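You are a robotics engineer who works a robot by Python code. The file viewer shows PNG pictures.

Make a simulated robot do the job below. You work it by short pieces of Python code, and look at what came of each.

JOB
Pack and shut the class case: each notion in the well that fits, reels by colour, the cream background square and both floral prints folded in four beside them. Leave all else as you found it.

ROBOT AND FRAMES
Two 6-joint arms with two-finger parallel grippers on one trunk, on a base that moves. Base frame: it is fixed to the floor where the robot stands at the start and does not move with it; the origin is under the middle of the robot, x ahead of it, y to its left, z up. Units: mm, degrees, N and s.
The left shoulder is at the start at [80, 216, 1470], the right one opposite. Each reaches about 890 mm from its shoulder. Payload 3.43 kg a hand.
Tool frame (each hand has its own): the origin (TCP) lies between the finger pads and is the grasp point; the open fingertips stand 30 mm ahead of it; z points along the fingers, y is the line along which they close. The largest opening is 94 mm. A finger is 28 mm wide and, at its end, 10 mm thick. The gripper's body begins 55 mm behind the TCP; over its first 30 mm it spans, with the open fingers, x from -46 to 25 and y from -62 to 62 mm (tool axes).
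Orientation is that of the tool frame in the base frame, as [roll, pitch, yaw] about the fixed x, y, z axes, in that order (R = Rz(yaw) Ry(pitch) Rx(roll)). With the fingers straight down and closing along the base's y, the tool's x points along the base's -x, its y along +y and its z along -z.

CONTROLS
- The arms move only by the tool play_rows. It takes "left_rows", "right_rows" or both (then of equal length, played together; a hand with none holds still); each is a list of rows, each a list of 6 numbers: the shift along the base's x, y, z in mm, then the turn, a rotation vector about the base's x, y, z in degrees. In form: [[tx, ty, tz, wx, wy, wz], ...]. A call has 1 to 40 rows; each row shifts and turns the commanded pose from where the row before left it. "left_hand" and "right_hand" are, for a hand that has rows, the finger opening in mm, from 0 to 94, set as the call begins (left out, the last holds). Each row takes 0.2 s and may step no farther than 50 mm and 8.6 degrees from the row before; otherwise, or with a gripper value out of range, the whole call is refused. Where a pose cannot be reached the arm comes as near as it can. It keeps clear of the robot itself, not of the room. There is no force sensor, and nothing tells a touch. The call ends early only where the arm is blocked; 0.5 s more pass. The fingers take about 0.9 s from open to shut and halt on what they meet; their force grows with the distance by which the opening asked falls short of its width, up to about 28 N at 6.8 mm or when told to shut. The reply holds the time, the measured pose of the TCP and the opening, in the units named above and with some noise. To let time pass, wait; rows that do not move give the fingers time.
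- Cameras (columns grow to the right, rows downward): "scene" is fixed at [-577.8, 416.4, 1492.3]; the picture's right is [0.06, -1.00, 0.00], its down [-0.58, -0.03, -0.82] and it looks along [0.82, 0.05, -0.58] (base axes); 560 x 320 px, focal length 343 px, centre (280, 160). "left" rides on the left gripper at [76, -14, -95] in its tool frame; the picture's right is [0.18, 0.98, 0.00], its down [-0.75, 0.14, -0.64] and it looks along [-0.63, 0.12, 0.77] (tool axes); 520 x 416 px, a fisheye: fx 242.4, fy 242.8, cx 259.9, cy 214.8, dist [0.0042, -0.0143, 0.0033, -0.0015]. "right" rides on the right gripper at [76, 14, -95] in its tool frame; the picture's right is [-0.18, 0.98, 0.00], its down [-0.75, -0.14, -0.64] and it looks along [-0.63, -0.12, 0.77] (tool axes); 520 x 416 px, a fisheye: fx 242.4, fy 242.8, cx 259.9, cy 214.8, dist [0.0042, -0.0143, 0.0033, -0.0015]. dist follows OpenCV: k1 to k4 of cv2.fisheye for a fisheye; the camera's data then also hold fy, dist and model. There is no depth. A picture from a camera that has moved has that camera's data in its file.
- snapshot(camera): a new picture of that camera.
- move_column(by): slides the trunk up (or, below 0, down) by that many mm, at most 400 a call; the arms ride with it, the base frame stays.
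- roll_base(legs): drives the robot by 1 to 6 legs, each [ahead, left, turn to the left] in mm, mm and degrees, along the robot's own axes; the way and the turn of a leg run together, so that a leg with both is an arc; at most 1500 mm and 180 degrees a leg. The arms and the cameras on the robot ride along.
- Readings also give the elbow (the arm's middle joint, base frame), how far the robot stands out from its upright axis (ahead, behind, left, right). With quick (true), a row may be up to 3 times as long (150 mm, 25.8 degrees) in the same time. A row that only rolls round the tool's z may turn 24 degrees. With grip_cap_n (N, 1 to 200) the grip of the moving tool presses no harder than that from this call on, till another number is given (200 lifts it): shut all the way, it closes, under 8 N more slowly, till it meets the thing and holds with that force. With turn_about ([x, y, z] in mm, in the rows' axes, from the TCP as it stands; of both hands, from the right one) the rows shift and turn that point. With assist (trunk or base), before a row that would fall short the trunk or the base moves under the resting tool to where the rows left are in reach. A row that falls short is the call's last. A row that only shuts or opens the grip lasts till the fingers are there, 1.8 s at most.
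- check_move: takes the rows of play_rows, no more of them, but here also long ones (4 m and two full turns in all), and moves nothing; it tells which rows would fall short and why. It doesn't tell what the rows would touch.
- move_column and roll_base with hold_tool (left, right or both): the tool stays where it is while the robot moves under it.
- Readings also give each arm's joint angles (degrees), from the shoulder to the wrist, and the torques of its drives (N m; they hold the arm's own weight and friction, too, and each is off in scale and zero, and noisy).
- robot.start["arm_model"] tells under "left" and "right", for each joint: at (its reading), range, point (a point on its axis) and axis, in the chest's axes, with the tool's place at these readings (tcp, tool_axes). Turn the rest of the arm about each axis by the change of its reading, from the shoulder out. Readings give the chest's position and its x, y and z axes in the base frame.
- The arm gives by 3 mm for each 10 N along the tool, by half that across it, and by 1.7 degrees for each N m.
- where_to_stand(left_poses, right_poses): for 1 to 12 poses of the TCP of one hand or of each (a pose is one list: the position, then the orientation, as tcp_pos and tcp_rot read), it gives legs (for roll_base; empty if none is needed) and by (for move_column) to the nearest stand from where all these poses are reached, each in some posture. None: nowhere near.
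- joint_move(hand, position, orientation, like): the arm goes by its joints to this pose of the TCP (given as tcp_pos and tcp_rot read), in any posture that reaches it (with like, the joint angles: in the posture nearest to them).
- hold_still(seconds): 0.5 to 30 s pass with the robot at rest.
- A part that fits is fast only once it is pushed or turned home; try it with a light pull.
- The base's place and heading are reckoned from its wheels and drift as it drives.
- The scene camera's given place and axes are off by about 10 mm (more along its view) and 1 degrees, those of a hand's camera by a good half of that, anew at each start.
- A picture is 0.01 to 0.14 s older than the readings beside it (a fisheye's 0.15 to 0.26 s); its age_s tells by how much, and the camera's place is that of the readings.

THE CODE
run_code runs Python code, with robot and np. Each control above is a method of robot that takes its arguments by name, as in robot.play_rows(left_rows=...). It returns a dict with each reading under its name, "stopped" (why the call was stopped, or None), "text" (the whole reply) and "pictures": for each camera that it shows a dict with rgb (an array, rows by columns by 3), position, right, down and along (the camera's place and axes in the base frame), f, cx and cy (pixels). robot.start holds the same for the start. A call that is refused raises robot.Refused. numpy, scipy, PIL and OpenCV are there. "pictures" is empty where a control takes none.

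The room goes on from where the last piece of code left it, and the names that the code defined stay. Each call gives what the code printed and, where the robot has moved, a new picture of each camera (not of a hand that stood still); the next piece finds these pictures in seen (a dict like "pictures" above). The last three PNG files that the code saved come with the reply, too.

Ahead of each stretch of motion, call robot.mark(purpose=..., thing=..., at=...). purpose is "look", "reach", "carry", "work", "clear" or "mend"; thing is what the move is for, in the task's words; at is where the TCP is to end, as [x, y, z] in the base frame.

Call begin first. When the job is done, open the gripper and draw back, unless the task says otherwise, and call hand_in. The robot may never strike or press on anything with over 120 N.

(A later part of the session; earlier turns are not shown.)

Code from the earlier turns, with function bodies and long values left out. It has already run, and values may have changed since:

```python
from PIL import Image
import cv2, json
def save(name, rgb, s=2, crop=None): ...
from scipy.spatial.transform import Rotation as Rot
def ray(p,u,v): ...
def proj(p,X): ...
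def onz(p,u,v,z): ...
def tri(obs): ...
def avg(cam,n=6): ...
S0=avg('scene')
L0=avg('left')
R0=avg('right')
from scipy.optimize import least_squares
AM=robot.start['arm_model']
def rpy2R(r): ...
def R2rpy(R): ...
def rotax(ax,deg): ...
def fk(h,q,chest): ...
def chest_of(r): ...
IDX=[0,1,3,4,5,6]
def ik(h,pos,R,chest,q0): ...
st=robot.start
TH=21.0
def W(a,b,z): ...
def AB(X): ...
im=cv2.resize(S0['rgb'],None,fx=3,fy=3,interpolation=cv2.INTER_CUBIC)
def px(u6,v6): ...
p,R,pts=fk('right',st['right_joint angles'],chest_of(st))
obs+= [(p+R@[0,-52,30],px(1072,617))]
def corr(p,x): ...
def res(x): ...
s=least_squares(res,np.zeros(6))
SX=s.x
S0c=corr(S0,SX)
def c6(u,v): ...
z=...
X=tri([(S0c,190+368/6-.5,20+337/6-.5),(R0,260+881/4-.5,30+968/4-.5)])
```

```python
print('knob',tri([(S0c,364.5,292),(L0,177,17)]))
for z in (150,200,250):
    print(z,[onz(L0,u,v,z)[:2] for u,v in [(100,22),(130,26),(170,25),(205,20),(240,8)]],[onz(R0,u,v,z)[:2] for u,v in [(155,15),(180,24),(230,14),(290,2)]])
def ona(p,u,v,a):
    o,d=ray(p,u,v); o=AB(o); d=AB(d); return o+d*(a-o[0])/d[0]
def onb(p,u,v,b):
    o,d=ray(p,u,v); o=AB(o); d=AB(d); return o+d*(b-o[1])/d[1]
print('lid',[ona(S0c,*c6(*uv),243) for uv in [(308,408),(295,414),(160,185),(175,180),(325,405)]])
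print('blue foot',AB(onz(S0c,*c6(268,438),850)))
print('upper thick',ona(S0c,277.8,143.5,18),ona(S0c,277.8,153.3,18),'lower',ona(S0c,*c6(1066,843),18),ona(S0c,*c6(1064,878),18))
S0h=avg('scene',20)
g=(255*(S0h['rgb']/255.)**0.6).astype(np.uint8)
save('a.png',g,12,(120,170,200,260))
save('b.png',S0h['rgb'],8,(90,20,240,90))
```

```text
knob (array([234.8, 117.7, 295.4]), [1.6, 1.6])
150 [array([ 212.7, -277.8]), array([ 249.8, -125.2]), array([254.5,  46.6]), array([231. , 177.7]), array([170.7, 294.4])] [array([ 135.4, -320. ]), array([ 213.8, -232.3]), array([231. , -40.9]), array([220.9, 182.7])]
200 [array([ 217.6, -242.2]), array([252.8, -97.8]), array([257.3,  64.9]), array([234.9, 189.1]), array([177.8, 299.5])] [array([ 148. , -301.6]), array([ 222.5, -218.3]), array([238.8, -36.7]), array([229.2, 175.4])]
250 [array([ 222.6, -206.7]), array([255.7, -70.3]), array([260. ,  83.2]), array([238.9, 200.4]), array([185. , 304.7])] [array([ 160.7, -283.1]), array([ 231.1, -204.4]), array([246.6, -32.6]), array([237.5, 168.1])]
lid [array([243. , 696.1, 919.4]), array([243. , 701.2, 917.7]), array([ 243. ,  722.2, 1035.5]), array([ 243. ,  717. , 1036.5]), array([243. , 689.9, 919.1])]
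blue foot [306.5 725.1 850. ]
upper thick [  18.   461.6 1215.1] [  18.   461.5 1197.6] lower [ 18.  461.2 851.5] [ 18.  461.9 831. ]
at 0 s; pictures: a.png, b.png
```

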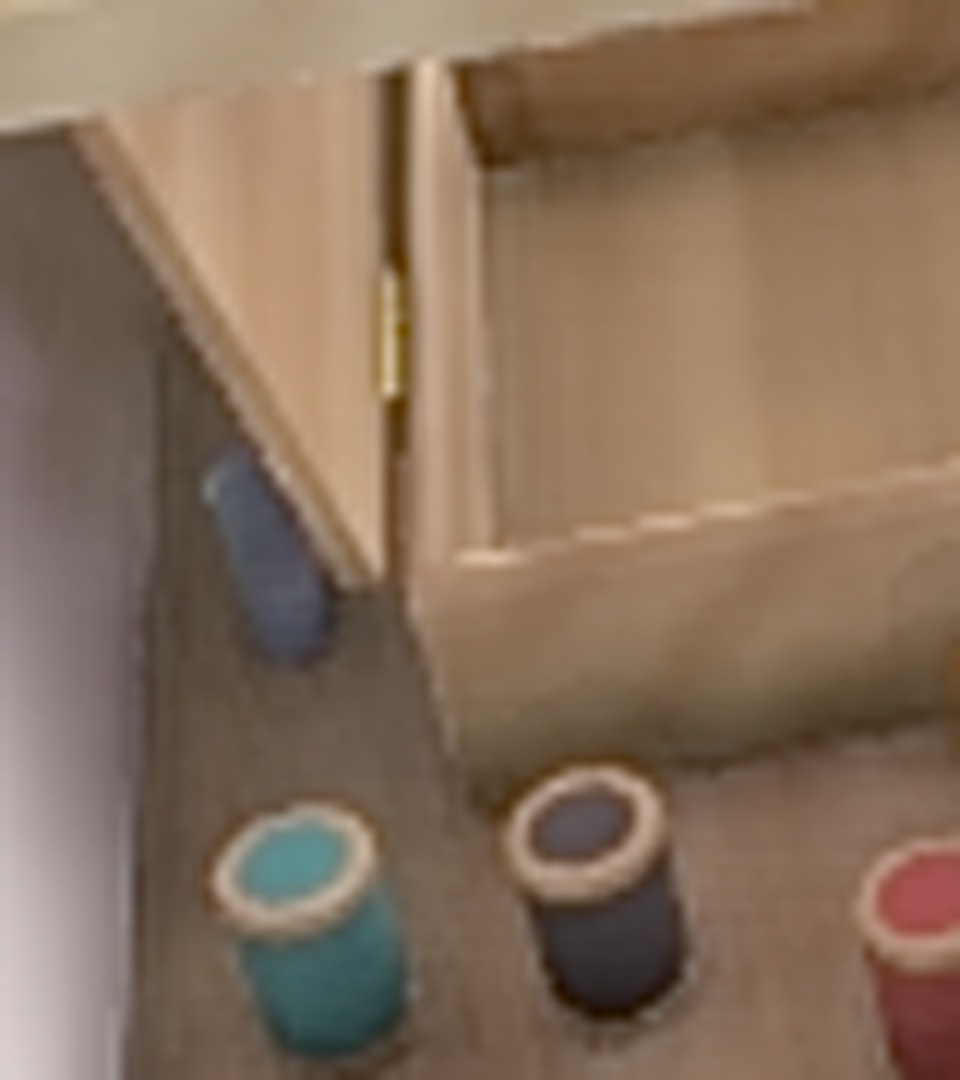

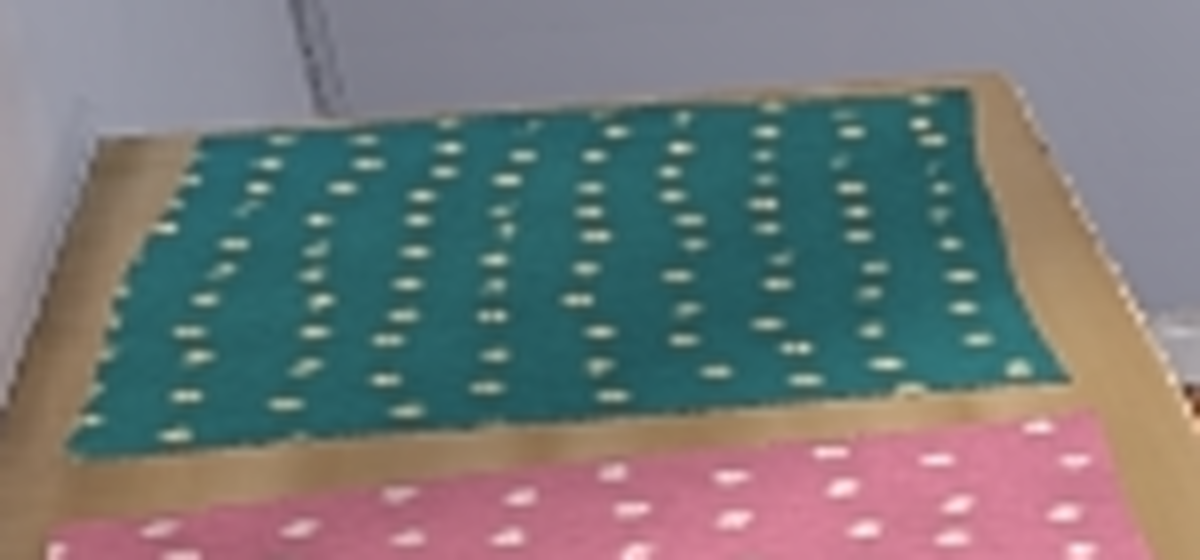

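```python
from scipy.spatial.transform import Slerp
UP=np.array([0,0,1.])
def tool(az,tilt,top=True,roll=0):
    # az: base-frame heading of the fingers, tilt from straight down; camera on top or beneath
    f=np.array([np.cos(np.radians(az)),np.sin(np.radians(az)),0]); t=np.radians(tilt)
    z=f*np.sin(t)-UP*np.cos(t); x=f*np.cos(t)+UP*np.sin(t)
    if not top: x=-x
    R=np.column_stack([x,np.cross(z,x),z]); return R@rotax([0,0,1],roll)
LAST=dict(robot.start); CMD={}
def meas(h,r=None):
    r=r or LAST; return np.array(r[h+'_tcp_pos'],float), rpy2R(r[h+'_tcp_rot'])
for h in ('left','right'): CMD[h]=meas(h)
def dense(start,wps,v,w):
    # fine polyline, param in rows; a waypoint may carry its own speed
    P=[start[0]];Rs=[start[1]];T=[0.]
    for wp in wps:
        p=np.asarray(wp[0],float);R=wp[1]; vv=wp[2] if len(wp)>2 else v
        d=np.linalg.norm(p-P[-1]); a=np.degrees(Rot.from_matrix(R@Rs[-1].T).magnitude())
        T.append(T[-1]+max(d/vv,a/w,1e-3));P.append(p);Rs.append(R)
    return np.array(T),np.array(P),Rs
def sample(T,P,Rs,n,ease=1.0):
    tot=T[-1]; u=np.arange(1,n+1)/n; e=min(ease/n*1.0,0.5) if ease>0 else 0
    if e>0:
        vm=1/(1-e); s=np.where(u<e,vm*u*u/(2*e),np.where(u>1-e,1-vm*(1-u)**2/(2*e),vm*(u-e/2)))
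    else: s=u
    t=np.clip(s*tot,0,tot); sl=Slerp(T,Rot.from_matrix(np.array(Rs)))
    return [(np.array([np.interp(x,T,P[:,k]) for k in range(3)]),sl(x).as_matrix()) for x in t]
def plan(left=None,right=None,v=40,w=8.0,ease=2,nmin=1,start=None):
    D={h:dense((start or CMD)[h],x,v,w) for h,x in (('left',left),('right',right)) if x}
    n=max(nmin,int(np.ceil(max(d[0][-1] for d in D.values())+ease)))
    return {h:sample(*d,n,ease) for h,d in D.items()}
def torows(h,poses,start=None):
    p,R=start or CMD[h]; rows=[]
    for q,S in poses:
        rows.append([float(x) for x in np.r_[q-p,np.degrees(Rot.from_matrix(S@R.T).as_rotvec())]]); p,R=q,S
    return rows
def gripper_pts(h,wd):
    pts=[]
    for sy in (-1,1):
        for z,th,hw in ((30,10,9),(15,12,14),(-10,14,14),(-35,15,14),(-55,15,14)):
            for x in (-hw,hw):
                for y in (wd/2,wd/2+th): pts.append([x,sy*y,z,0])
    for x in (-46,-10,25):
        for y in (-62,-30,0,30,62):
            for z in (-55,-85): pts.append([x,y,z,0])
    for x in (-35,30):
        for y in (-52,0,52): pts.append([x,y,-120,0])
    s=-1 if h=='left' else 1
    pts+=[[80,14*s,-100,22],[60,14*s,-120,20],[0,0,-135,38],[0,0,-170,38]]
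    return np.array(pts,float)
def body(h,q,chest,p,R,wd):
    _,_,J=fk(h,q,chest); G=gripper_pts(h,wd)
    S=[np.c_[G[:,:3]@R.T+p,G[:,3]]]; lab=['grip']*len(G)
    S.append([[*J[5],43]]); lab.append('ball')
    for t in np.linspace(0,1,7): S.append([[*(J[4]*(1-t)+J[5]*t),47-7*t]]); lab.append('fore')
    for t in (0,.5): S.append([[*(J[3]*(1-t)+J[4]*t),52]]); lab.append('elbow')
    for t in np.linspace(0,.85,5): S.append([[*(J[1]*(1-t)+J[3]*t),62]]); lab.append('upper')
    return np.vstack(S),lab
BOX={'lower':((18,640),(462,760),(830,851)),'upper':((15,665),(448,760),(1196,1217)),'wall':((-900,1400),(756,900),(0,2400)),
     'table':((665,1250),(-240,756),(760,862))}
def clear(S,lab,boxes):
    X=AB(S[:,:3]); out={}
    for n,b in boxes.items():
        b=np.array(b,float); d=np.maximum(b[:,0]-X,X-b[:,1]); dist=np.where((d<0).all(1),d.max(1),np.linalg.norm(np.maximum(d,0),axis=1))-S[:,3]
        i=dist.argmin(); out[n]=(round(float(dist[i])),lab[i])
    return out
def sim(pl,wd=None,chest=None,q0=None,boxes=None,show=True):
    chest=chest or chest_of(LAST); boxes=BOX if boxes is None else boxes; out={}; bodies={}
    for h in ('left','right'):
        q=np.array((q0 or {}).get(h,LAST[h+'_joint angles']),float); w_=(wd or {}).get(h,LAST[h+'_width'])
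        if h not in pl:
            p,R,_=fk(h,q,chest); bodies[h]=[body(h,q,chest,p,R,w_)[0]]; continue
        worst={}; qs=[]; emax=0; bodies[h]=[]
        for i,(p,R) in enumerate(pl[h]):
            q,e=ik(h,p,R,chest,q); qs.append(q); emax=max(emax,e)
            S,lab=body(h,q,chest,p,R,w_); bodies[h].append(S)
            for n,c in clear(S,lab,boxes).items():
                if n not in worst or c[0]<worst[n][0]: worst[n]=c+(i,)
        qs=np.array(qs); out[h]=q
        if show: print(h,len(qs),'rows ikerr %.1f'%emax,'end',q[IDX],'\n   min',qs.min(0)[IDX].round(),'max',qs.max(0)[IDX].round(),'maxstep',np.abs(np.diff(qs,axis=0)).max().round() if len(qs)>1 else 0,'\n  ',{k:v for k,v in worst.items() if v[0]<80})
    n=max(len(b) for b in bodies.values()); m=1e9
    for i in range(n):
        A=bodies['left'][min(i,len(bodies['left'])-1)];B=bodies['right'][min(i,len(bodies['right'])-1)]
        m=min(m,(np.linalg.norm(A[:,None,:3]-B[None,:,:3],axis=2)-A[:,None,3]-B[None,:,3]).min())
    if show: print('   arm-arm %.0f'%m)
    return out
def chk(pl):
    r=robot.check_move(**{h+'_rows':torows(h,p)[:40] for h,p in pl.items()}); print(r['text'][:700])
def report(r):
    for h in ('left','right'):
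        p,R=meas(h,r); e=p-CMD[h][0]; a=np.degrees(Rot.from_matrix(R@CMD[h][1].T).magnitude())
        print(h,'ab',AB(p),'err',AB(e),'%.1f deg'%a,'w',r[h+'_width'],'q',np.array(r[h+'_joint angles'])[IDX])
    print('t',r['time_s'],'stopped',r['stopped'],'chest z',r['chest position'][2])
def play(pl,lh=None,rh=None,quiet=False,**kw):
    global LAST
    n=len(next(iter(pl.values())))
    for i in range(0,n,40):
        a=dict(kw)
        for h,ps in pl.items(): a[h+'_rows']=torows(h,ps[i:i+40])
        if lh is not None and 'left' in pl: a['left_hand']=lh
        if rh is not None and 'right' in pl: a['right_hand']=rh
        r=robot.play_rows(**a); LAST=r
        for h,ps in pl.items(): CMD[h]=ps[i:i+40][-1]
        if r['stopped']:
            print('STOPPED',r['text']); report(r)
            for h in pl: CMD[h]=meas(h)
            raise RuntimeError('stopped')
    if not quiet: report(r)
    return r
# ready poses (robot frame = base frame now)
Rr=tool(-12,48); 
right=[([440,-40,1035],tool(-120,0)),([400,-120,1035],tool(-60,15)),([345,-170,1035],Rr)]
left=[([345,190,1040],tool(-25,55,top=False))]
pl=plan(left=left,right=right)
q=sim(pl); chk(pl)
```

```text
left 25 rows ikerr 0.0 end [ 21.7 -38.7 134.4  43.6 -59.9 -57. ] 
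   min [  22.  -39.  112.    1. -113.  -57.] max [ 32.   2. 135.  44. -60. -32.] maxstep 3.0 
   {}
right 25 rows ikerr 23.9 end [ -33.5  -35.3  135.6  -35.2  -66.8 -130.3] 
   min [ -34.  -35.   98.  -35. -115. -130.] max [-26.  18. 136.   0. -67.  30.] maxstep 9.0 
   {}
   arm-arm 216
left hand would fall short: row 12, 13, 14, 15, 16, 17, 18, 19, 20, 21, 22, 23, 24 (row 12: the arm would meet the robot's body; short by 4.0 mm and 1.0 degrees; no clear posture reaches the last pose from here; it does with the base 71.0 mm ahead and 71.0 to the left; it does with the tool turned by [6.0, 14.0, 0.0] degrees about the base axes; with assist the robot looks for a place from which the rows are in reach)
right hand would fall short: row 3, 5, 7, 9, 10, 11, 12, 13, 15 (row 3: joint 5 at its end (1 is at the shoulder); short by 10.0 mm and 8.0 degrees; another posture of the arm reaches the last pose; with assist the robot looks for a place from which the rows are in reach)
at 0 s; pictures: scene
```

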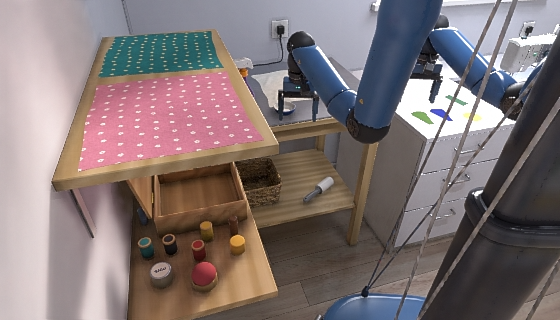

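```python
p0=CMD['right'][0]; p1=np.array([400,-110,1035.])
right=[(p0+(p1-p0)*s,tool(0,45*s,top=False,roll=-180*s)) for s in np.linspace(0.1,1,10)]
left=[([395,140,1045],tool(-25,50,top=False))]
pl=plan(left=left,right=right,w=8.3)
q=sim(pl); chk(pl)
print(np.abs(np.linalg.norm(np.array(torows('right',pl['right']))[:,3:],axis=1)).max())
```

```text
left 25 rows ikerr 0.0 end [ -3.1 -29.  133.3  19.7 -58.  -25.2] 
   min [  -3.  -29.  112.    0. -113.  -32.] max [ 32.   2. 134.  20. -58. -25.] maxstep 3.0 
   {}
right 25 rows ikerr 0.0 end [ -31.   -23.4  130.5  -23.1  -68.2 -148. ] 
   min [ -33.  -23.   98.  -23. -115. -148.] max [-31.  18. 131.  -0. -68.  30.] maxstep 8.0 
   {}
   arm-arm 126
every row is in reach
8.06412943645782
at 0 s; pictures: scene
```

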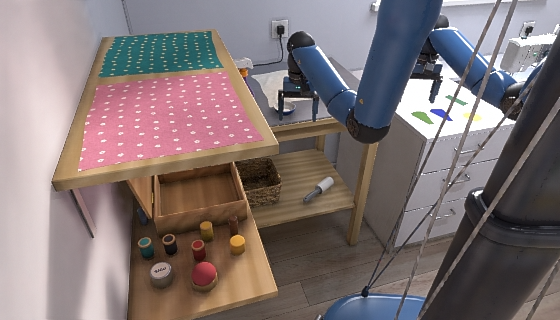

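```python
robot.mark(purpose='reach',thing='notions on the lower shelf',at=[400,-110,1035])
play(pl)
tg=W(320,-10,0)[:2]; ph=np.radians(111)
uv=rotax([0,0,1],-55.5)[:2,:2]@tg*(ph/2)/np.sin(ph/2); print(uv)
robot.mark(purpose='reach',thing='notions on the lower shelf',at=list(W(430,390,1035)))
r=robot.roll_base(legs=[[float(uv[0]),float(uv[1]),111.0]]); LAST=r
print(r['text'])
for h in CMD: CMD[h]=meas(h)
report(r)
```

```text
left ab [ 417.   -11.5 1044.4] err [-2.  -0.6 -0.6] 0.2 deg w 93.9 q [ -3.7 -29.1 133.3  18.9 -57.9 -24.4]
right ab [ 334.8 -245.7 1036.1] err [0.8 0.3 1.1] 0.2 deg w 93.9 q [ -31.   -23.2  130.6  -23.   -68.4 -148. ]
t 5.5 stopped None chest z 1469.0
[ 303.3 -222.7]
time_s: 10.4
left_tcp_pos: [15.6, 409.8, 1044.4]
left_tcp_rot: [179.8, 49.8, -91.3]
left_width: 93.9
left_joint angles: [-3.6, -29.1, 0.0, 133.3, 19.0, -57.9, -24.5]
left_joint torques: [1.13, 0.35, 0.48, 6.38, -0.06, 0.66, 0.23]
left_elbow: [117.8, -45.3, 1135.7]
right_tcp_pos: [241.3, 514.4, 1036.1]
right_tcp_rot: [-179.8, -44.9, 113.4]
right_width: 93.9
right_joint angles: [-31.1, -23.2, 0.0, 130.5, -23.0, -68.4, -147.8]
right_joint torques: [-0.15, -0.25, -0.41, 5.83, -0.57, 1.09, -0.01]
right_elbow: [557.3, 200.8, 1121.7]
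trunk travel left (down, up): [-801.0, 39.0]
robot x, y, heading: [303.3, 102.3, 113.8]
stands out: [447.0, 367.0, 364.0, 343.0]
chest position: [301.2, 103.9, 1469.5]
chest axes: [[-0.4016, 0.9158, -0.0004], [-0.9158, -0.4016, -0.0003], [-0.0004, 0.0002, 1.0]]
cut short: leg 1
left ab [ 161.4  377.  1044.4] err [0. 0. 0.] 0.0 deg w 93.9 q [ -3.6 -29.1 133.3  19.  -57.9 -24.5]
right ab [ 409.6  393.8 1036.1] err [0. 0. 0.] 0.0 deg w 93.9 q [ -31.1  -23.2  130.5  -23.   -68.4 -147.8]
t 10.4 stopped None chest z 1469.5
at 10 s; pictures: scene, right, left
```

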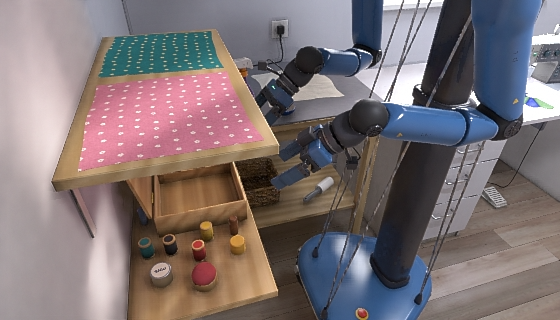

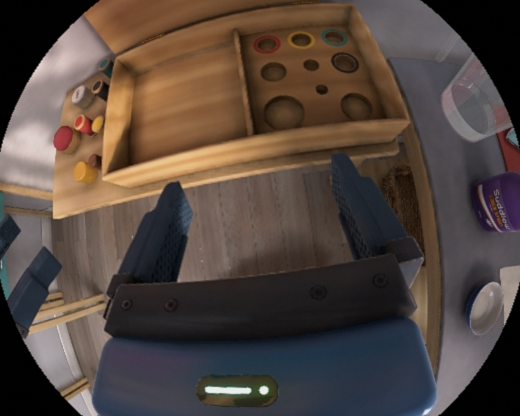

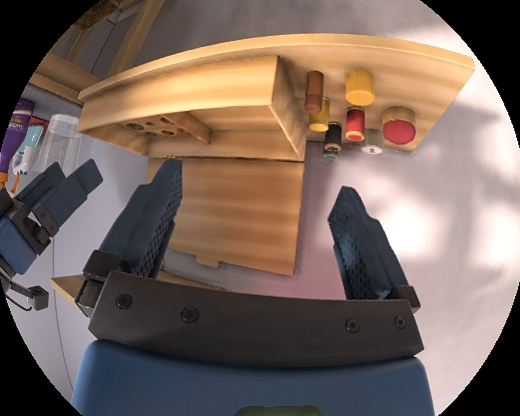

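```python
S1=avg('scene');L1=avg('left');R1=avg('right')
for p in (L1,R1): print(AB(p['position']))
def show(name,p,crop,s,gam=0.8,grid=10,marks=None):
    im=(255*(p['rgb']/255.)**gam).astype(np.uint8)[crop[1]:crop[3],crop[0]:crop[2]]
    im=cv2.resize(np.ascontiguousarray(im),None,fx=s,fy=s,interpolation=cv2.INTER_CUBIC)
    f=lambda u,v:(int(round((u-crop[0]+.5)*s-.5)),int(round((v-crop[1]+.5)*s-.5)))
    if grid:
        for u in range((crop[0]//grid+1)*grid,crop[2],grid):
            x,_=f(u,0); cv2.line(im,(x,0),(x,6),(255,255,0),1)
            if u%(2*grid)==0: cv2.putText(im,str(u),(x-12,18),0,0.4,(255,255,0),1)
        for v in range((crop[1]//grid+1)*grid,crop[3],grid):
            _,y=f(0,v); cv2.line(im,(0,y),(6,y),(255,255,0),1)
            if v%(2*grid)==0: cv2.putText(im,str(v),(8,y+4),0,0.4,(255,255,0),1)
    for m in marks or []:
        U=np.atleast_2d(proj(p,m))
        if len(U)==1: cv2.drawMarker(im,f(*U[0]),(0,255,0),cv2.MARKER_CROSS,10,1)
        else: cv2.polylines(im,[np.array([f(*u) for u in U],np.int32)],False,(0,255,0),1)
    Image.fromarray(im).save(name)
def zp(crop,s): return lambda x,y:(crop[0]+(x+.5)/s-.5,crop[1]+(y+.5)/s-.5)
show('a.png',R1,(220,0,430,170),6)
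show('b.png',R1,(40,0,250,230),5)
show('c.png',L1,(60,20,490,310),3.5)
```

```text
[ 128.7  258.2 1048. ]
[ 424.2  381.6 1156.4]
at 10 s; pictures: a.png, b.png, c.png
```

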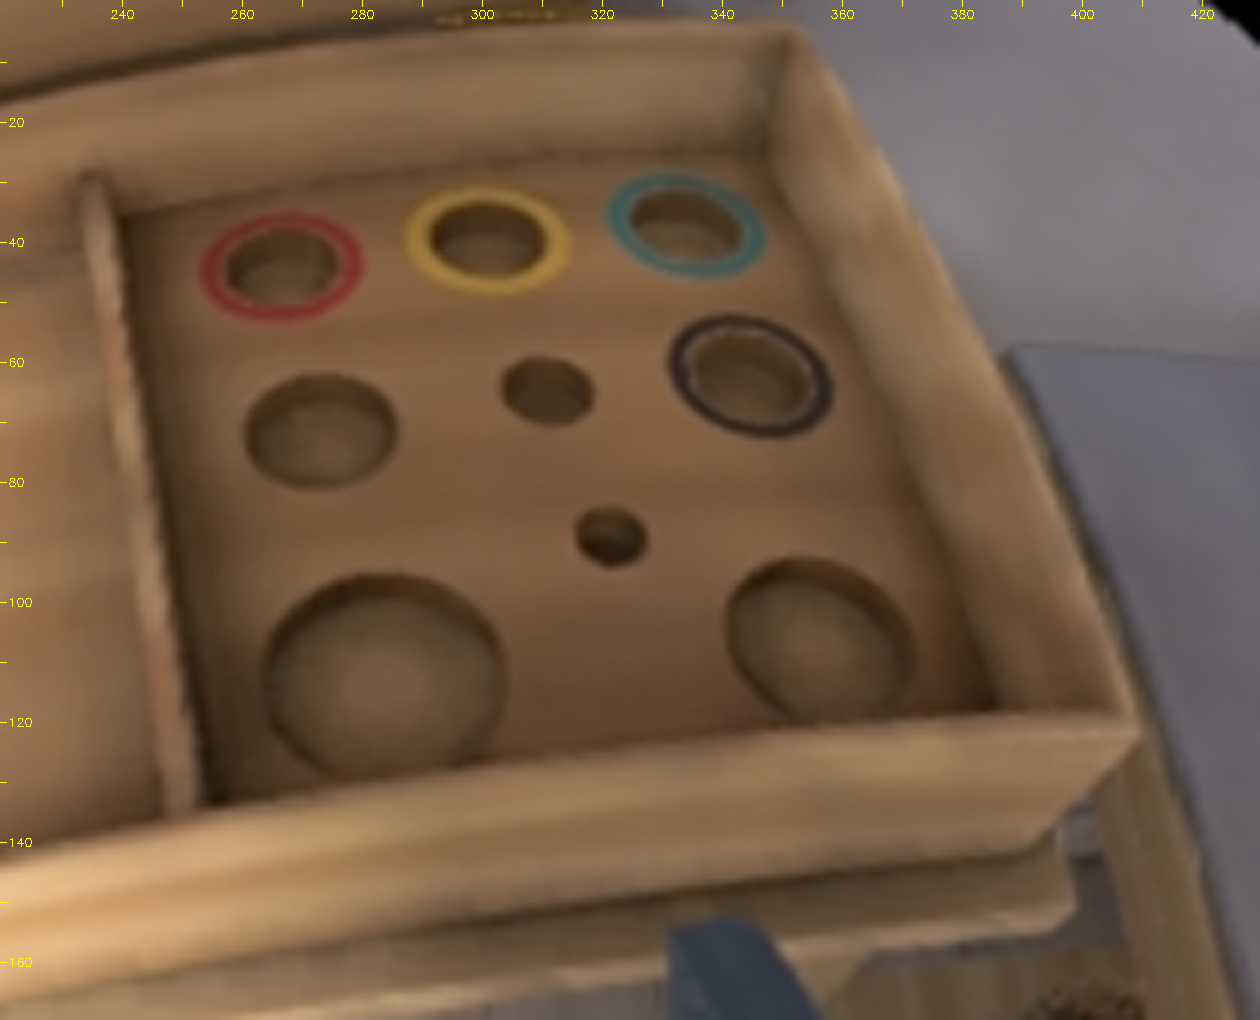

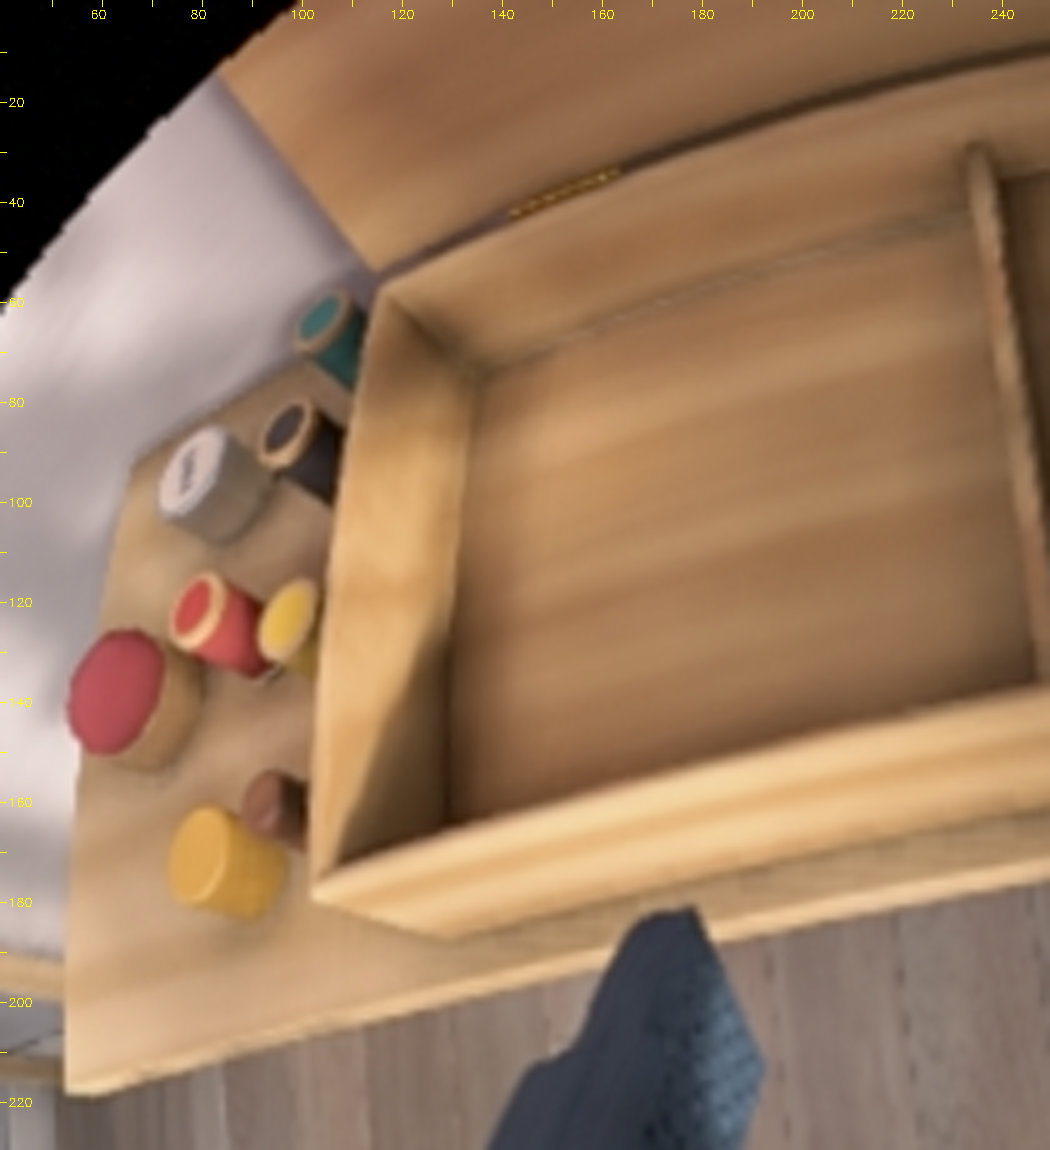

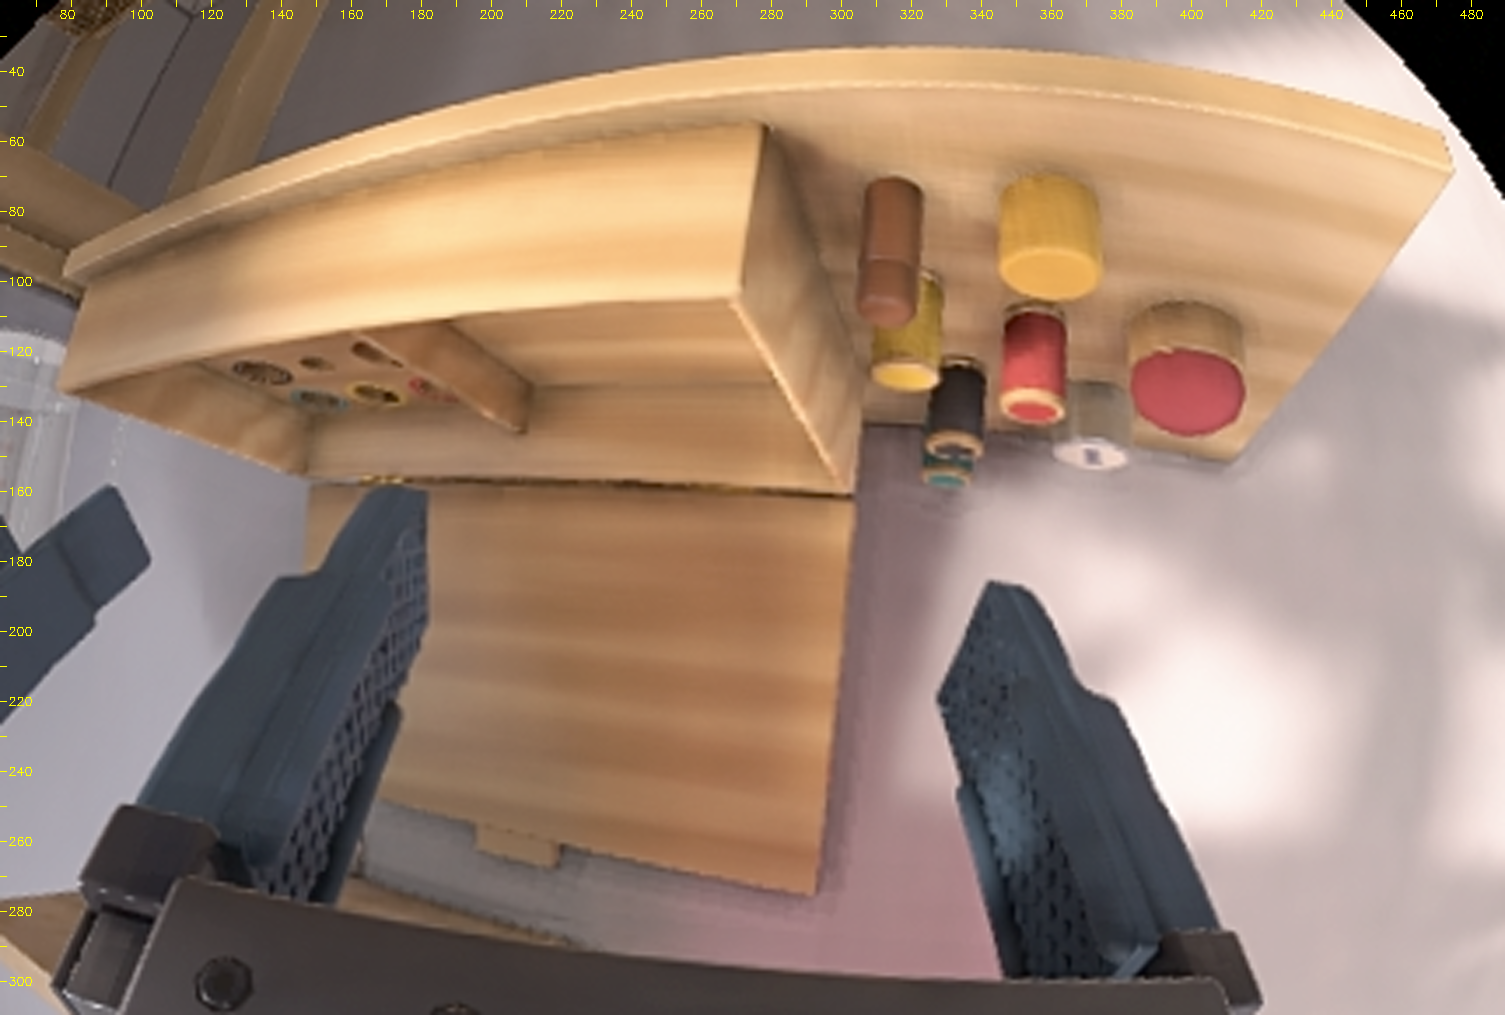

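```python
VIEWS={}; OBS=[]
def addview(n,p,cam,epoch): VIEWS[n]=(p,cam,epoch)
def addobs(n,f,d,sg=0.7):
    for k,xy in d.items(): OBS.append((n,k,np.array(f(*xy[:2])),xy[2] if len(xy)>2 else sg))
addview('S0',S0,'scene',0);addview('L0',L0,'left',0);addview('R0',R0,'right',0);addview('L1',L1,'left',1);addview('R1',R1,'right',1)
addobs('R1',zp((220,0),6),dict(FR=(1142,735),BR=(800,22,1.5),FRb=(1030,845,1.2),SFR=(1073,905,1.2),w_red=(281,267),w_ochre=(488,240),w_teal=(686,226),w_black=(750,376),w_yellow=(321,432),w_s1=(548,390),w_s2=(611,537),w_cush=(384,680),w_tin=(819,645),DIVb=(93,175,1.2)))
addobs('R1',zp((40,0),5),dict(FL=(312,897),BL=(380,287,1.2),FLb=(452,938,1.2),SFL=(66,1090),SBL=(135,465),teal=(322,320),black=(287,434),tin=(192,474),red=(198,612),ochre=(288,622),brown=(263,803,1.2),yellow=(197,855)))
addobs('L1',zp((60,20),3.5),dict(FL=(734,297),FLb=(765,122),BL=(853,490,1.2),FR=(57,387),BR=(300,476,1.5),SFL=(1453,170),SFR=(66,272),SBL=(1232,463,1.5),teal=(947,478),black=(954,444),red=(1032,405),ochre=(906,375),brown=(887,308,1.2),yellow=(1051,272),tin=(1091,454),w_black=(262,373),w_teal=(319,398),w_ochre=(378,394),w_s1=(316,363),DIVb=(520,432,1.2)))
addobs('S0',zp((100,150),6),dict(FL=(880,298,1.2),FLb=(882,412),BL=(326,404),BLb=(353,528,1.2),SFL=(1066,845),teal=(268,553),black=(413,533),red=(588,570),ochre=(637,452),brown=(798,412,1.2),yellow=(825,543),tin=(365,722)))
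addobs('L0',zp((380,0),5),dict(FR=(437,1120),FRb=(313,975,1.2),SFR=(260,1000),w_s2=(602,717),w_black=(641,860)))
SFIX=[(X,u) for X,u in obs]
CAL={'left':np.zeros(6),'right':np.zeros(6),'scene':SX.copy()}; ODO={0:np.zeros(3),1:np.zeros(3)}; PTS={}; REF=1
def ccorr(p,x):   # correction in the camera's own axes
    q=dict(p); A=np.column_stack([p['right'],p['down'],p['along']]); B=A@Rot.from_rotvec(np.radians(x[:3])).as_matrix()
    q['right'],q['down'],q['along']=B.T; q['position']=p['position']+A@x[3:6]; return q
def omove(p,o):
    q=dict(p); Rz=rotax([0,0,1],o[2]); c=W(320,400,0)
    for k in ('right','down','along'): q[k]=Rz@p[k]
    q['position']=Rz@(p['position']-c)+c+np.array([o[0],o[1],0]); return q
def cam(p,name,epoch=None,cal=None,odo=None):
    cal=cal or CAL; odo=odo or ODO
    if name=='scene': return omove(corr(p,cal['scene']),odo[0])
    q=ccorr(p,cal[name]); return q if epoch in (None,REF) else omove(q,odo[epoch])
LEVEL=[['FL','FR','BL','BR'],['FLb','FRb','BLb','SFL','SFR','SBL'],['w_red','w_ochre','w_teal','w_black','w_yellow','w_s1','w_s2','w_cush','w_tin'],['teal','black','red','ochre']]
PLUMB=[('FL','FLb'),('FR','FRb'),('BL','BLb')]
TOOLOBS=[]
def ba(verbose=True):
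    names=sorted({o[1] for o in OBS}); eps=[e for e in ODO if e!=REF]
    for k in names:
        if k not in PTS:
            ob=[(cam(VIEWS[n][0],*VIEWS[n][1:]),*u) for n,kk,u,_ in OBS if kk==k]
            PTS[k]=tri(ob)[0] if len(ob)>1 else onz(*ob[0],875)
    def un(x):
        cal={'left':x[:6],'right':x[6:12],'scene':x[12:18]}; odo={REF:np.zeros(3)}
        for i,e in enumerate(eps): odo[e]=x[18+3*i:21+3*i]
        return cal,odo,dict(zip(names,x[18+3*len(eps):].reshape(-1,3)))
    byv={n:[o for o in OBS if o[0]==n] for n in VIEWS}; byv={n:v for n,v in byv.items() if v}
    def res(x):
        cal,odo,P=un(x); r=[]
        for n,os_ in byv.items():
            c=cam(VIEWS[n][0],*VIEWS[n][1:],cal=cal,odo=odo)
            r.append(((proj(c,np.array([P[o[1]] for o in os_]))-np.array([o[2] for o in os_]))/np.array([o[3] for o in os_])[:,None]).ravel())
        c=corr(S0,cal['scene']); r+=[(proj(c,X)-u)/0.8 for X,u in SFIX]
        for p,h,X,u,sg in TOOLOBS: r.append((proj(ccorr(p,cal[h]),X)-u)/sg)
        for h in ('left','right'): r+=[cal[h][:3]/0.45,cal[h][3:]/3.5]
        r+=[cal['scene'][:3]/0.7,cal['scene'][3:]/8]+[odo[e]/np.array([25,25,3]) for e in eps]
        for g in LEVEL:
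            z=np.array([P[k][2] for k in g if k in P]); r.append((z-z.mean())/0.5)
        for a,b in PLUMB: r.append((P[a]-P[b])[:2]/0.7)
        r.append((P['FL']+P['BR']-P['FR']-P['BL'])[:2]/0.7); e1=P['FR']-P['FL']; r.append([(P['BL']-P['FL'])@e1/np.linalg.norm(e1)/0.7])
        return np.concatenate(r)
    x0=np.r_[CAL['left'],CAL['right'],CAL['scene'],np.concatenate([ODO[e] for e in eps]),np.concatenate([PTS[k] for k in names])]
    s=least_squares(res,x0,loss='soft_l1',f_scale=2,max_nfev=30); cal,odo,P=un(s.x); CAL.update(cal);ODO.update(odo);PTS.update(P)
    if verbose:
        with np.printoptions(precision=2): print(CAL,ODO)
        i=0
        for n,os_ in byv.items():
            e=s.fun[i:i+2*len(os_)].reshape(-1,2); i+=2*len(os_); print(n,'rms %.2f'%np.sqrt((e**2).mean()),[(o[1],x.round(1)) for o,x in zip(os_,e) if np.abs(x).max()>2])
        print('; '.join('%s %s'%(k,AB(PTS[k])) for k in names))
ba()
```

```text
{'left': array([ 0.45, -0.18, -0.05, -0.35, -4.66,  0.74]), 'right': array([-0.26,  0.29,  0.21,  0.47, -1.35, -4.07]), 'scene': array([-0.61,  0.27, -0.31,  3.97, -3.28, -0.89])} {0: array([-28.37, -10.38,   3.28]), 1: array([0., 0., 0.])}
S0 rms 0.43 []
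L0 rms 0.69 []
L1 rms 0.53 []
R1 rms 0.32 []
BL [184.3 681.7 928.2]; BLb [184.3 681.9 862.6]; BR [564.  701.  928.2]; DIVb [381.5 685.5 902. ]; FL [195.2 469.8 928.4]; FLb [194.8 470.  862.7]; FR [574.8 489.2 928.1]; FRb [575.2 489.5 862.8]; SBL [-37.2 736.5 862.6]; SFL [-22.3 443.3 862.4]; SFR [585.7 475.4 862.5]; black [132.4 653.  906.9]; brown [155.7 507.8 911.5]; ochre [152.7 570.6 907.1]; red [100.7 591.8 906.7]; teal [135.3 705.  907.1]; tin [ 61.8 671.5 895.3]; w_black [530.  607.4 884.6]; w_cush [432.6 530.  884.5]; w_ochre [475.6 658.8 884.5]; w_red [423.8 656.  884.5]; w_s1 [480.8 604.8 884.5]; w_s2 [486.4 561.1 884.5]; w_teal [527.3 660.8 884.5]; w_tin [527.5 531.1 884.5]; w_yellow [427.1 598.8 884.5]; yellow [103.  506.4 893.1]
at 10 s; pictures: none, as the robot has not moved
```

```python
e=PTS['FR']-PTS['FL']; TH=float(np.degrees(np.arctan2(e[1],e[0]))); print(TH)
print('; '.join('%s %s'%(k,AB(PTS[k])) for k in PTS))
def C(n): return cam(VIEWS[n][0],*VIEWS[n][1:])
fa=zp((220,0),6); fb=zp((40,0),5); fc=zp((60,20),3.5)
zw=PTS['w_red'][2]
for k,(a,b) in dict(red=((226,272),(338,262)),ochre=((430,240),(546,241)),teal=((628,218),(743,234)),black=((690,362),(808,392)),yellow=((244,434),(399,428)),s1=((501,385),(595,396)),s2=((575,535),(648,540)),cush=((262,685),(507,672)),tin=((724,625),(915,668))).items():
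    print('well',k,np.linalg.norm(onz(C('R1'),*fa(*a),zw)-onz(C('R1'),*fa(*b),zw)).round(1))
for k,(a,b) in dict(red=((999,405),(1066,405)),ochre=((872,375),(941,375)),black=((924,444),(984,444)),brown=((858,280),(919,280)),yellow=((998,270),(1103,270)),tin=((1053,454),(1129,454))).items():
    z=PTS[k][2]-(8 if k=='brown' else 0)
    print('notion',k,np.linalg.norm(onz(C('L1'),*fc(*a),z)-onz(C('L1'),*fc(*b),z)).round(1))
X=tri([(C('L1'),*fc(1188,385)),(C('R1'),*fb(118,692)),(C('S0'),*c6(623,745))]); print('cush',AB(X[0]),X[1],np.linalg.norm(onz(C('L1'),*fc(1127,345),875)-onz(C('L1'),*fc(1246,345),875)))
aL=AB(PTS['FL'])[0]
print('lid',ona(C('L1'),*fc(815,895),aL),ona(C('L1'),*fc(856,500),aL),[ona(C('S0'),*c6(*uv),aL) for uv in [(308,408),(295,414),(160,185),(175,180)]])
bt=ona(C('L1'),*fc(815,895),aL)[1]
print('tab',[onb(C('L1'),*fc(*uv),bt+2) for uv in [(477,850),(557,868),(479,824),(560,846)]])
f12=zp((120,170),12)
print('blue',AB(onz(C('S0'),*f12(292,640),862.6)),AB(onz(C('S0'),*f12(235,480),915)))
aS=AB(PTS['SFL'])[0]; print('upper',ona(C('S0'),277.8,143.5,aS),ona(C('S0'),277.8,153.3,aS),ona(C('S0'),51.8,182.2,aS))
zU=ona(C('S0'),277.8,143.5,aS)[2]
print([AB(onz(C('S0'),u-.5,v-.5,zU)) for u,v in [(278.3,144),(216.7,29.3),(101.7,37.3),(52.3,182.7)]])
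print('robot',AB(np.array(LAST['chest position'])))
show('a.png',L1,(90,140,430,330),4,gam=0.55)
show('b.png',R1,(90,140,430,345),4,gam=0.55)
show('c.png',S1,(230,20,400,200),7)
```

```text
23.92762876390701
BL [218.9 671.4 928.2]; BLb [218.8 671.6 862.6]; BR [599.  671.3 928.2]; DIVb [416.  665.1 902. ]; FL [218.9 459.2 928.4]; FLb [218.5 459.4 862.7]; FR [599.1 459.2 928.1]; FRb [599.5 459.5 862.8]; SBL [  0.5 737.4 862.6]; SFL [  0.3 443.8 862.4]; SFR [609.3 444.8 862.5]; black [165.5 645.4 906.9]; brown [181.5 499.2 911.5]; ochre [181.6 562.1 907.1]; red [130.8 585.9 906.7]; teal [171.2 697.2 907.1]; tin [ 96.  667.5 895.3]; w_black [560.3 579.5 884.6]; w_cush [459.1 507.3 884.5]; w_ochre [508.6 633.7 884.5]; w_red [456.7 633.5 884.5]; w_s1 [511.1 579.4 884.5]; w_s2 [514.4 535.5 884.5]; w_teal [560.4 633.  884.5]; w_tin [554.  503.5 884.5]; w_yellow [457.1 576.2 884.5]; yellow [128.7 500.4 893.1]
well red 27.7
well ochre 28.8
well teal 29.5
well black 28.7
well yellow 35.4
well s1 21.8
well s2 16.1
well cush 51.4
well tin 43.2
notion red 28.6
notion ochre 28.1
notion black 30.3
notion brown 20.0
notion yellow 34.8
notion tin 40.5
cush [ 64.3 584.7 889.8] [1.0, 0.9, 1.1] 51.463422254397194
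lid [ 218.9  743.  1148.2] [218.9 695.2 925. ] [array([218.9, 678.8, 930.7]), array([218.9, 683.8, 929. ]), array([ 218.9,  704.4, 1044.6]), array([ 218.9,  699.3, 1045.6])]
tab [array([ 452.7,  745. , 1167.9]), array([ 389.3,  745. , 1166.3]), array([ 453.4,  745. , 1149.6]), array([ 389.1,  745. , 1151.3])]
blue [279.4 708.3 862.6] [271.9 708.  915. ]
upper [   0.3  447.8 1222.2] [   0.3  447.7 1205. ] [   0.3  740.4 1219.2]
[array([   0.3,  447.8, 1222.2]), array([ 631.9,  437.4, 1222.2]), array([ 633.8,  742.7, 1222.2]), array([  -4. ,  738.6, 1222.2])]
robot [ 317.5  -27.2 1469.5]
at 10 s; pictures: a.png, b.png, c.png
```

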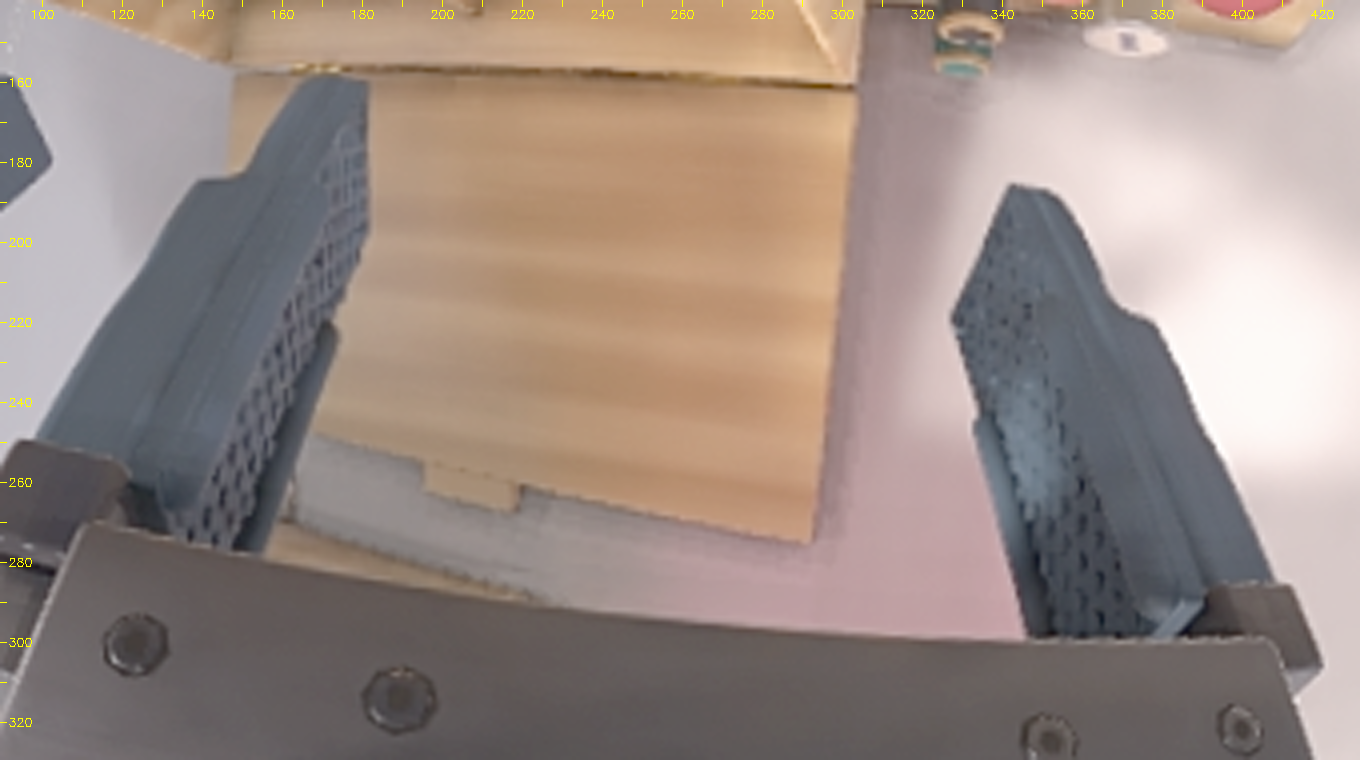

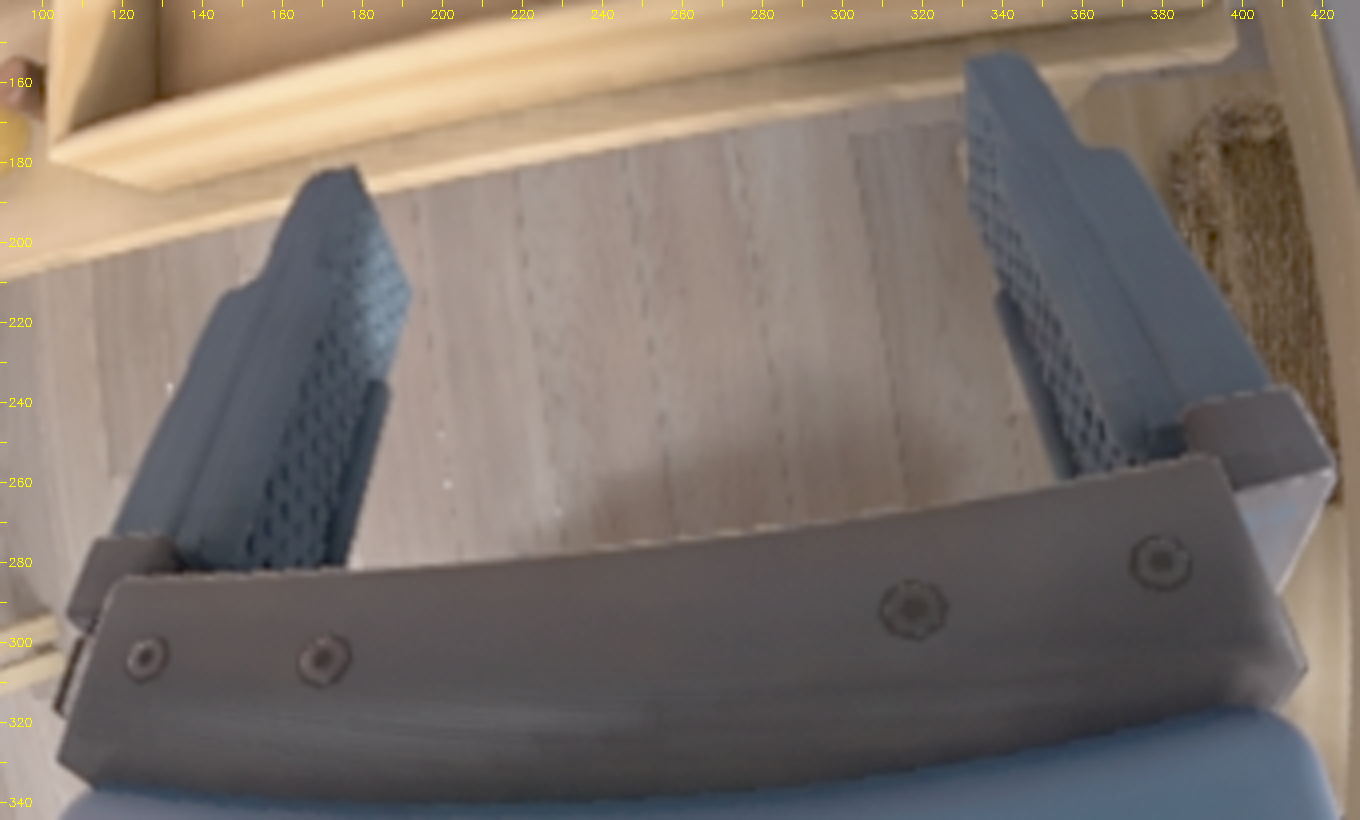

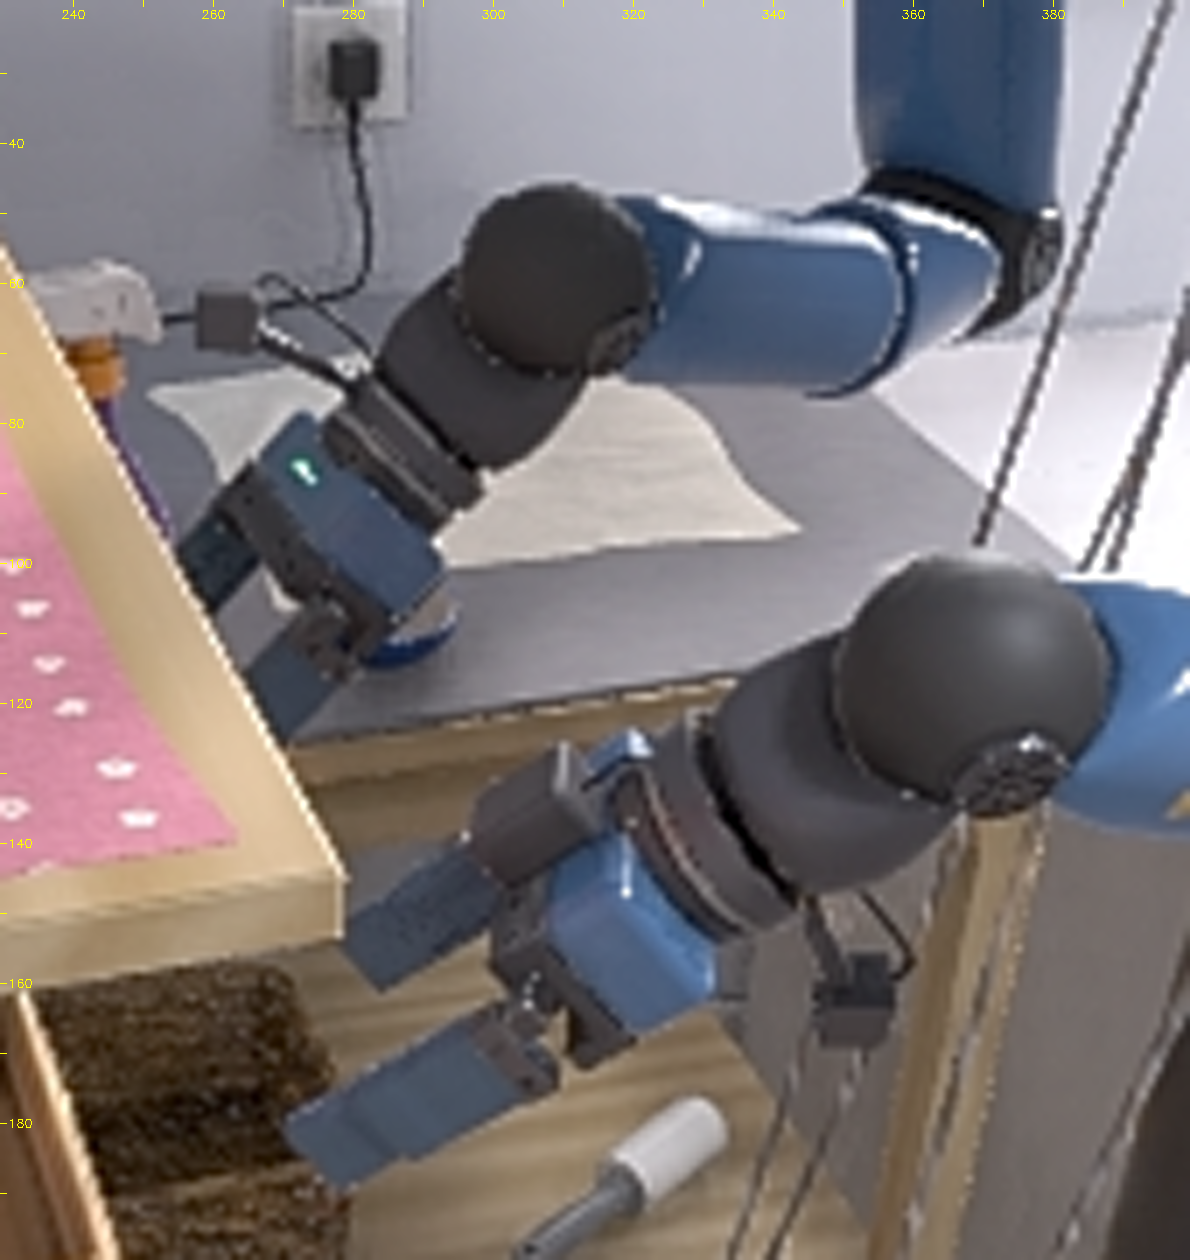

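```python
def toolcam(h):
    # nominal camera in the tool frame
    p=VIEWS['L1' if h=='left' else 'R1'][0]; return p
rs=[robot.snapshot(camera='right') for _ in range(8)]
print(np.array([r['right_tcp_pos']+r['right_tcp_rot'] for r in rs]).std(0).round(2).tolist())
TC={}
for h in ('left','right'):
    acc=[]
    for _ in range(12):
        r=robot.snapshot(camera=h); p=r['pictures'][h]; t,R=meas(h,r)
        acc.append(np.r_[R.T@(p['position']-t),R.T@p['right'],R.T@p['down'],R.T@p['along']])
    m=np.mean(acc,0)
    with np.printoptions(precision=4): print(h,m,np.std(acc,0))
    q={k:v for k,v in p.items() if k!='rgb'}; q.update(position=m[:3],right=m[3:6],down=m[6:9],along=m[9:12]); TC[h]=q
L1=avg('left',16);R1=avg('right',16)
VIEWS['L1']=(L1,'left',1);VIEWS['R1']=(R1,'right',1)
def tile(p,cs,r=14,s=14,gam=0.6):
    out=[]
    for u,v in cs:
        im=(255*(p['rgb']/255.)**gam).astype(np.uint8)[v-r:v+r,u-r:u+r]
        out.append(cv2.resize(np.ascontiguousarray(im),None,fx=s,fy=s,interpolation=cv2.INTER_CUBIC))
    return np.hstack(out)
Image.fromarray(np.vstack([tile(L1,[(180,162),(180,198),(344,188),(330,220)]),tile(R1,[(177,183),(190,213),(333,156),(333,191)])])).save('a.png')
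Image.fromarray(np.vstack([tile(L1,[(123,300),(189,314),(352,324),(400,322)],gam=.45),tile(R1,[(126,303),(171,304),(318,292),(380,280)],gam=.45)])).save('b.png')
```

```text
Traceback (most recent call last):
  File "code12", line 6, in <module>
    print(np.array([r['right_tcp_pos']+r['right_tcp_rot'] for r in rs]).std(0).round(2).tolist())
                    ~^^^^^^^^^^^^^^^^^
KeyError: 'right_tcp_pos'
at 10 s; pictures: none, as the robot has not moved
```

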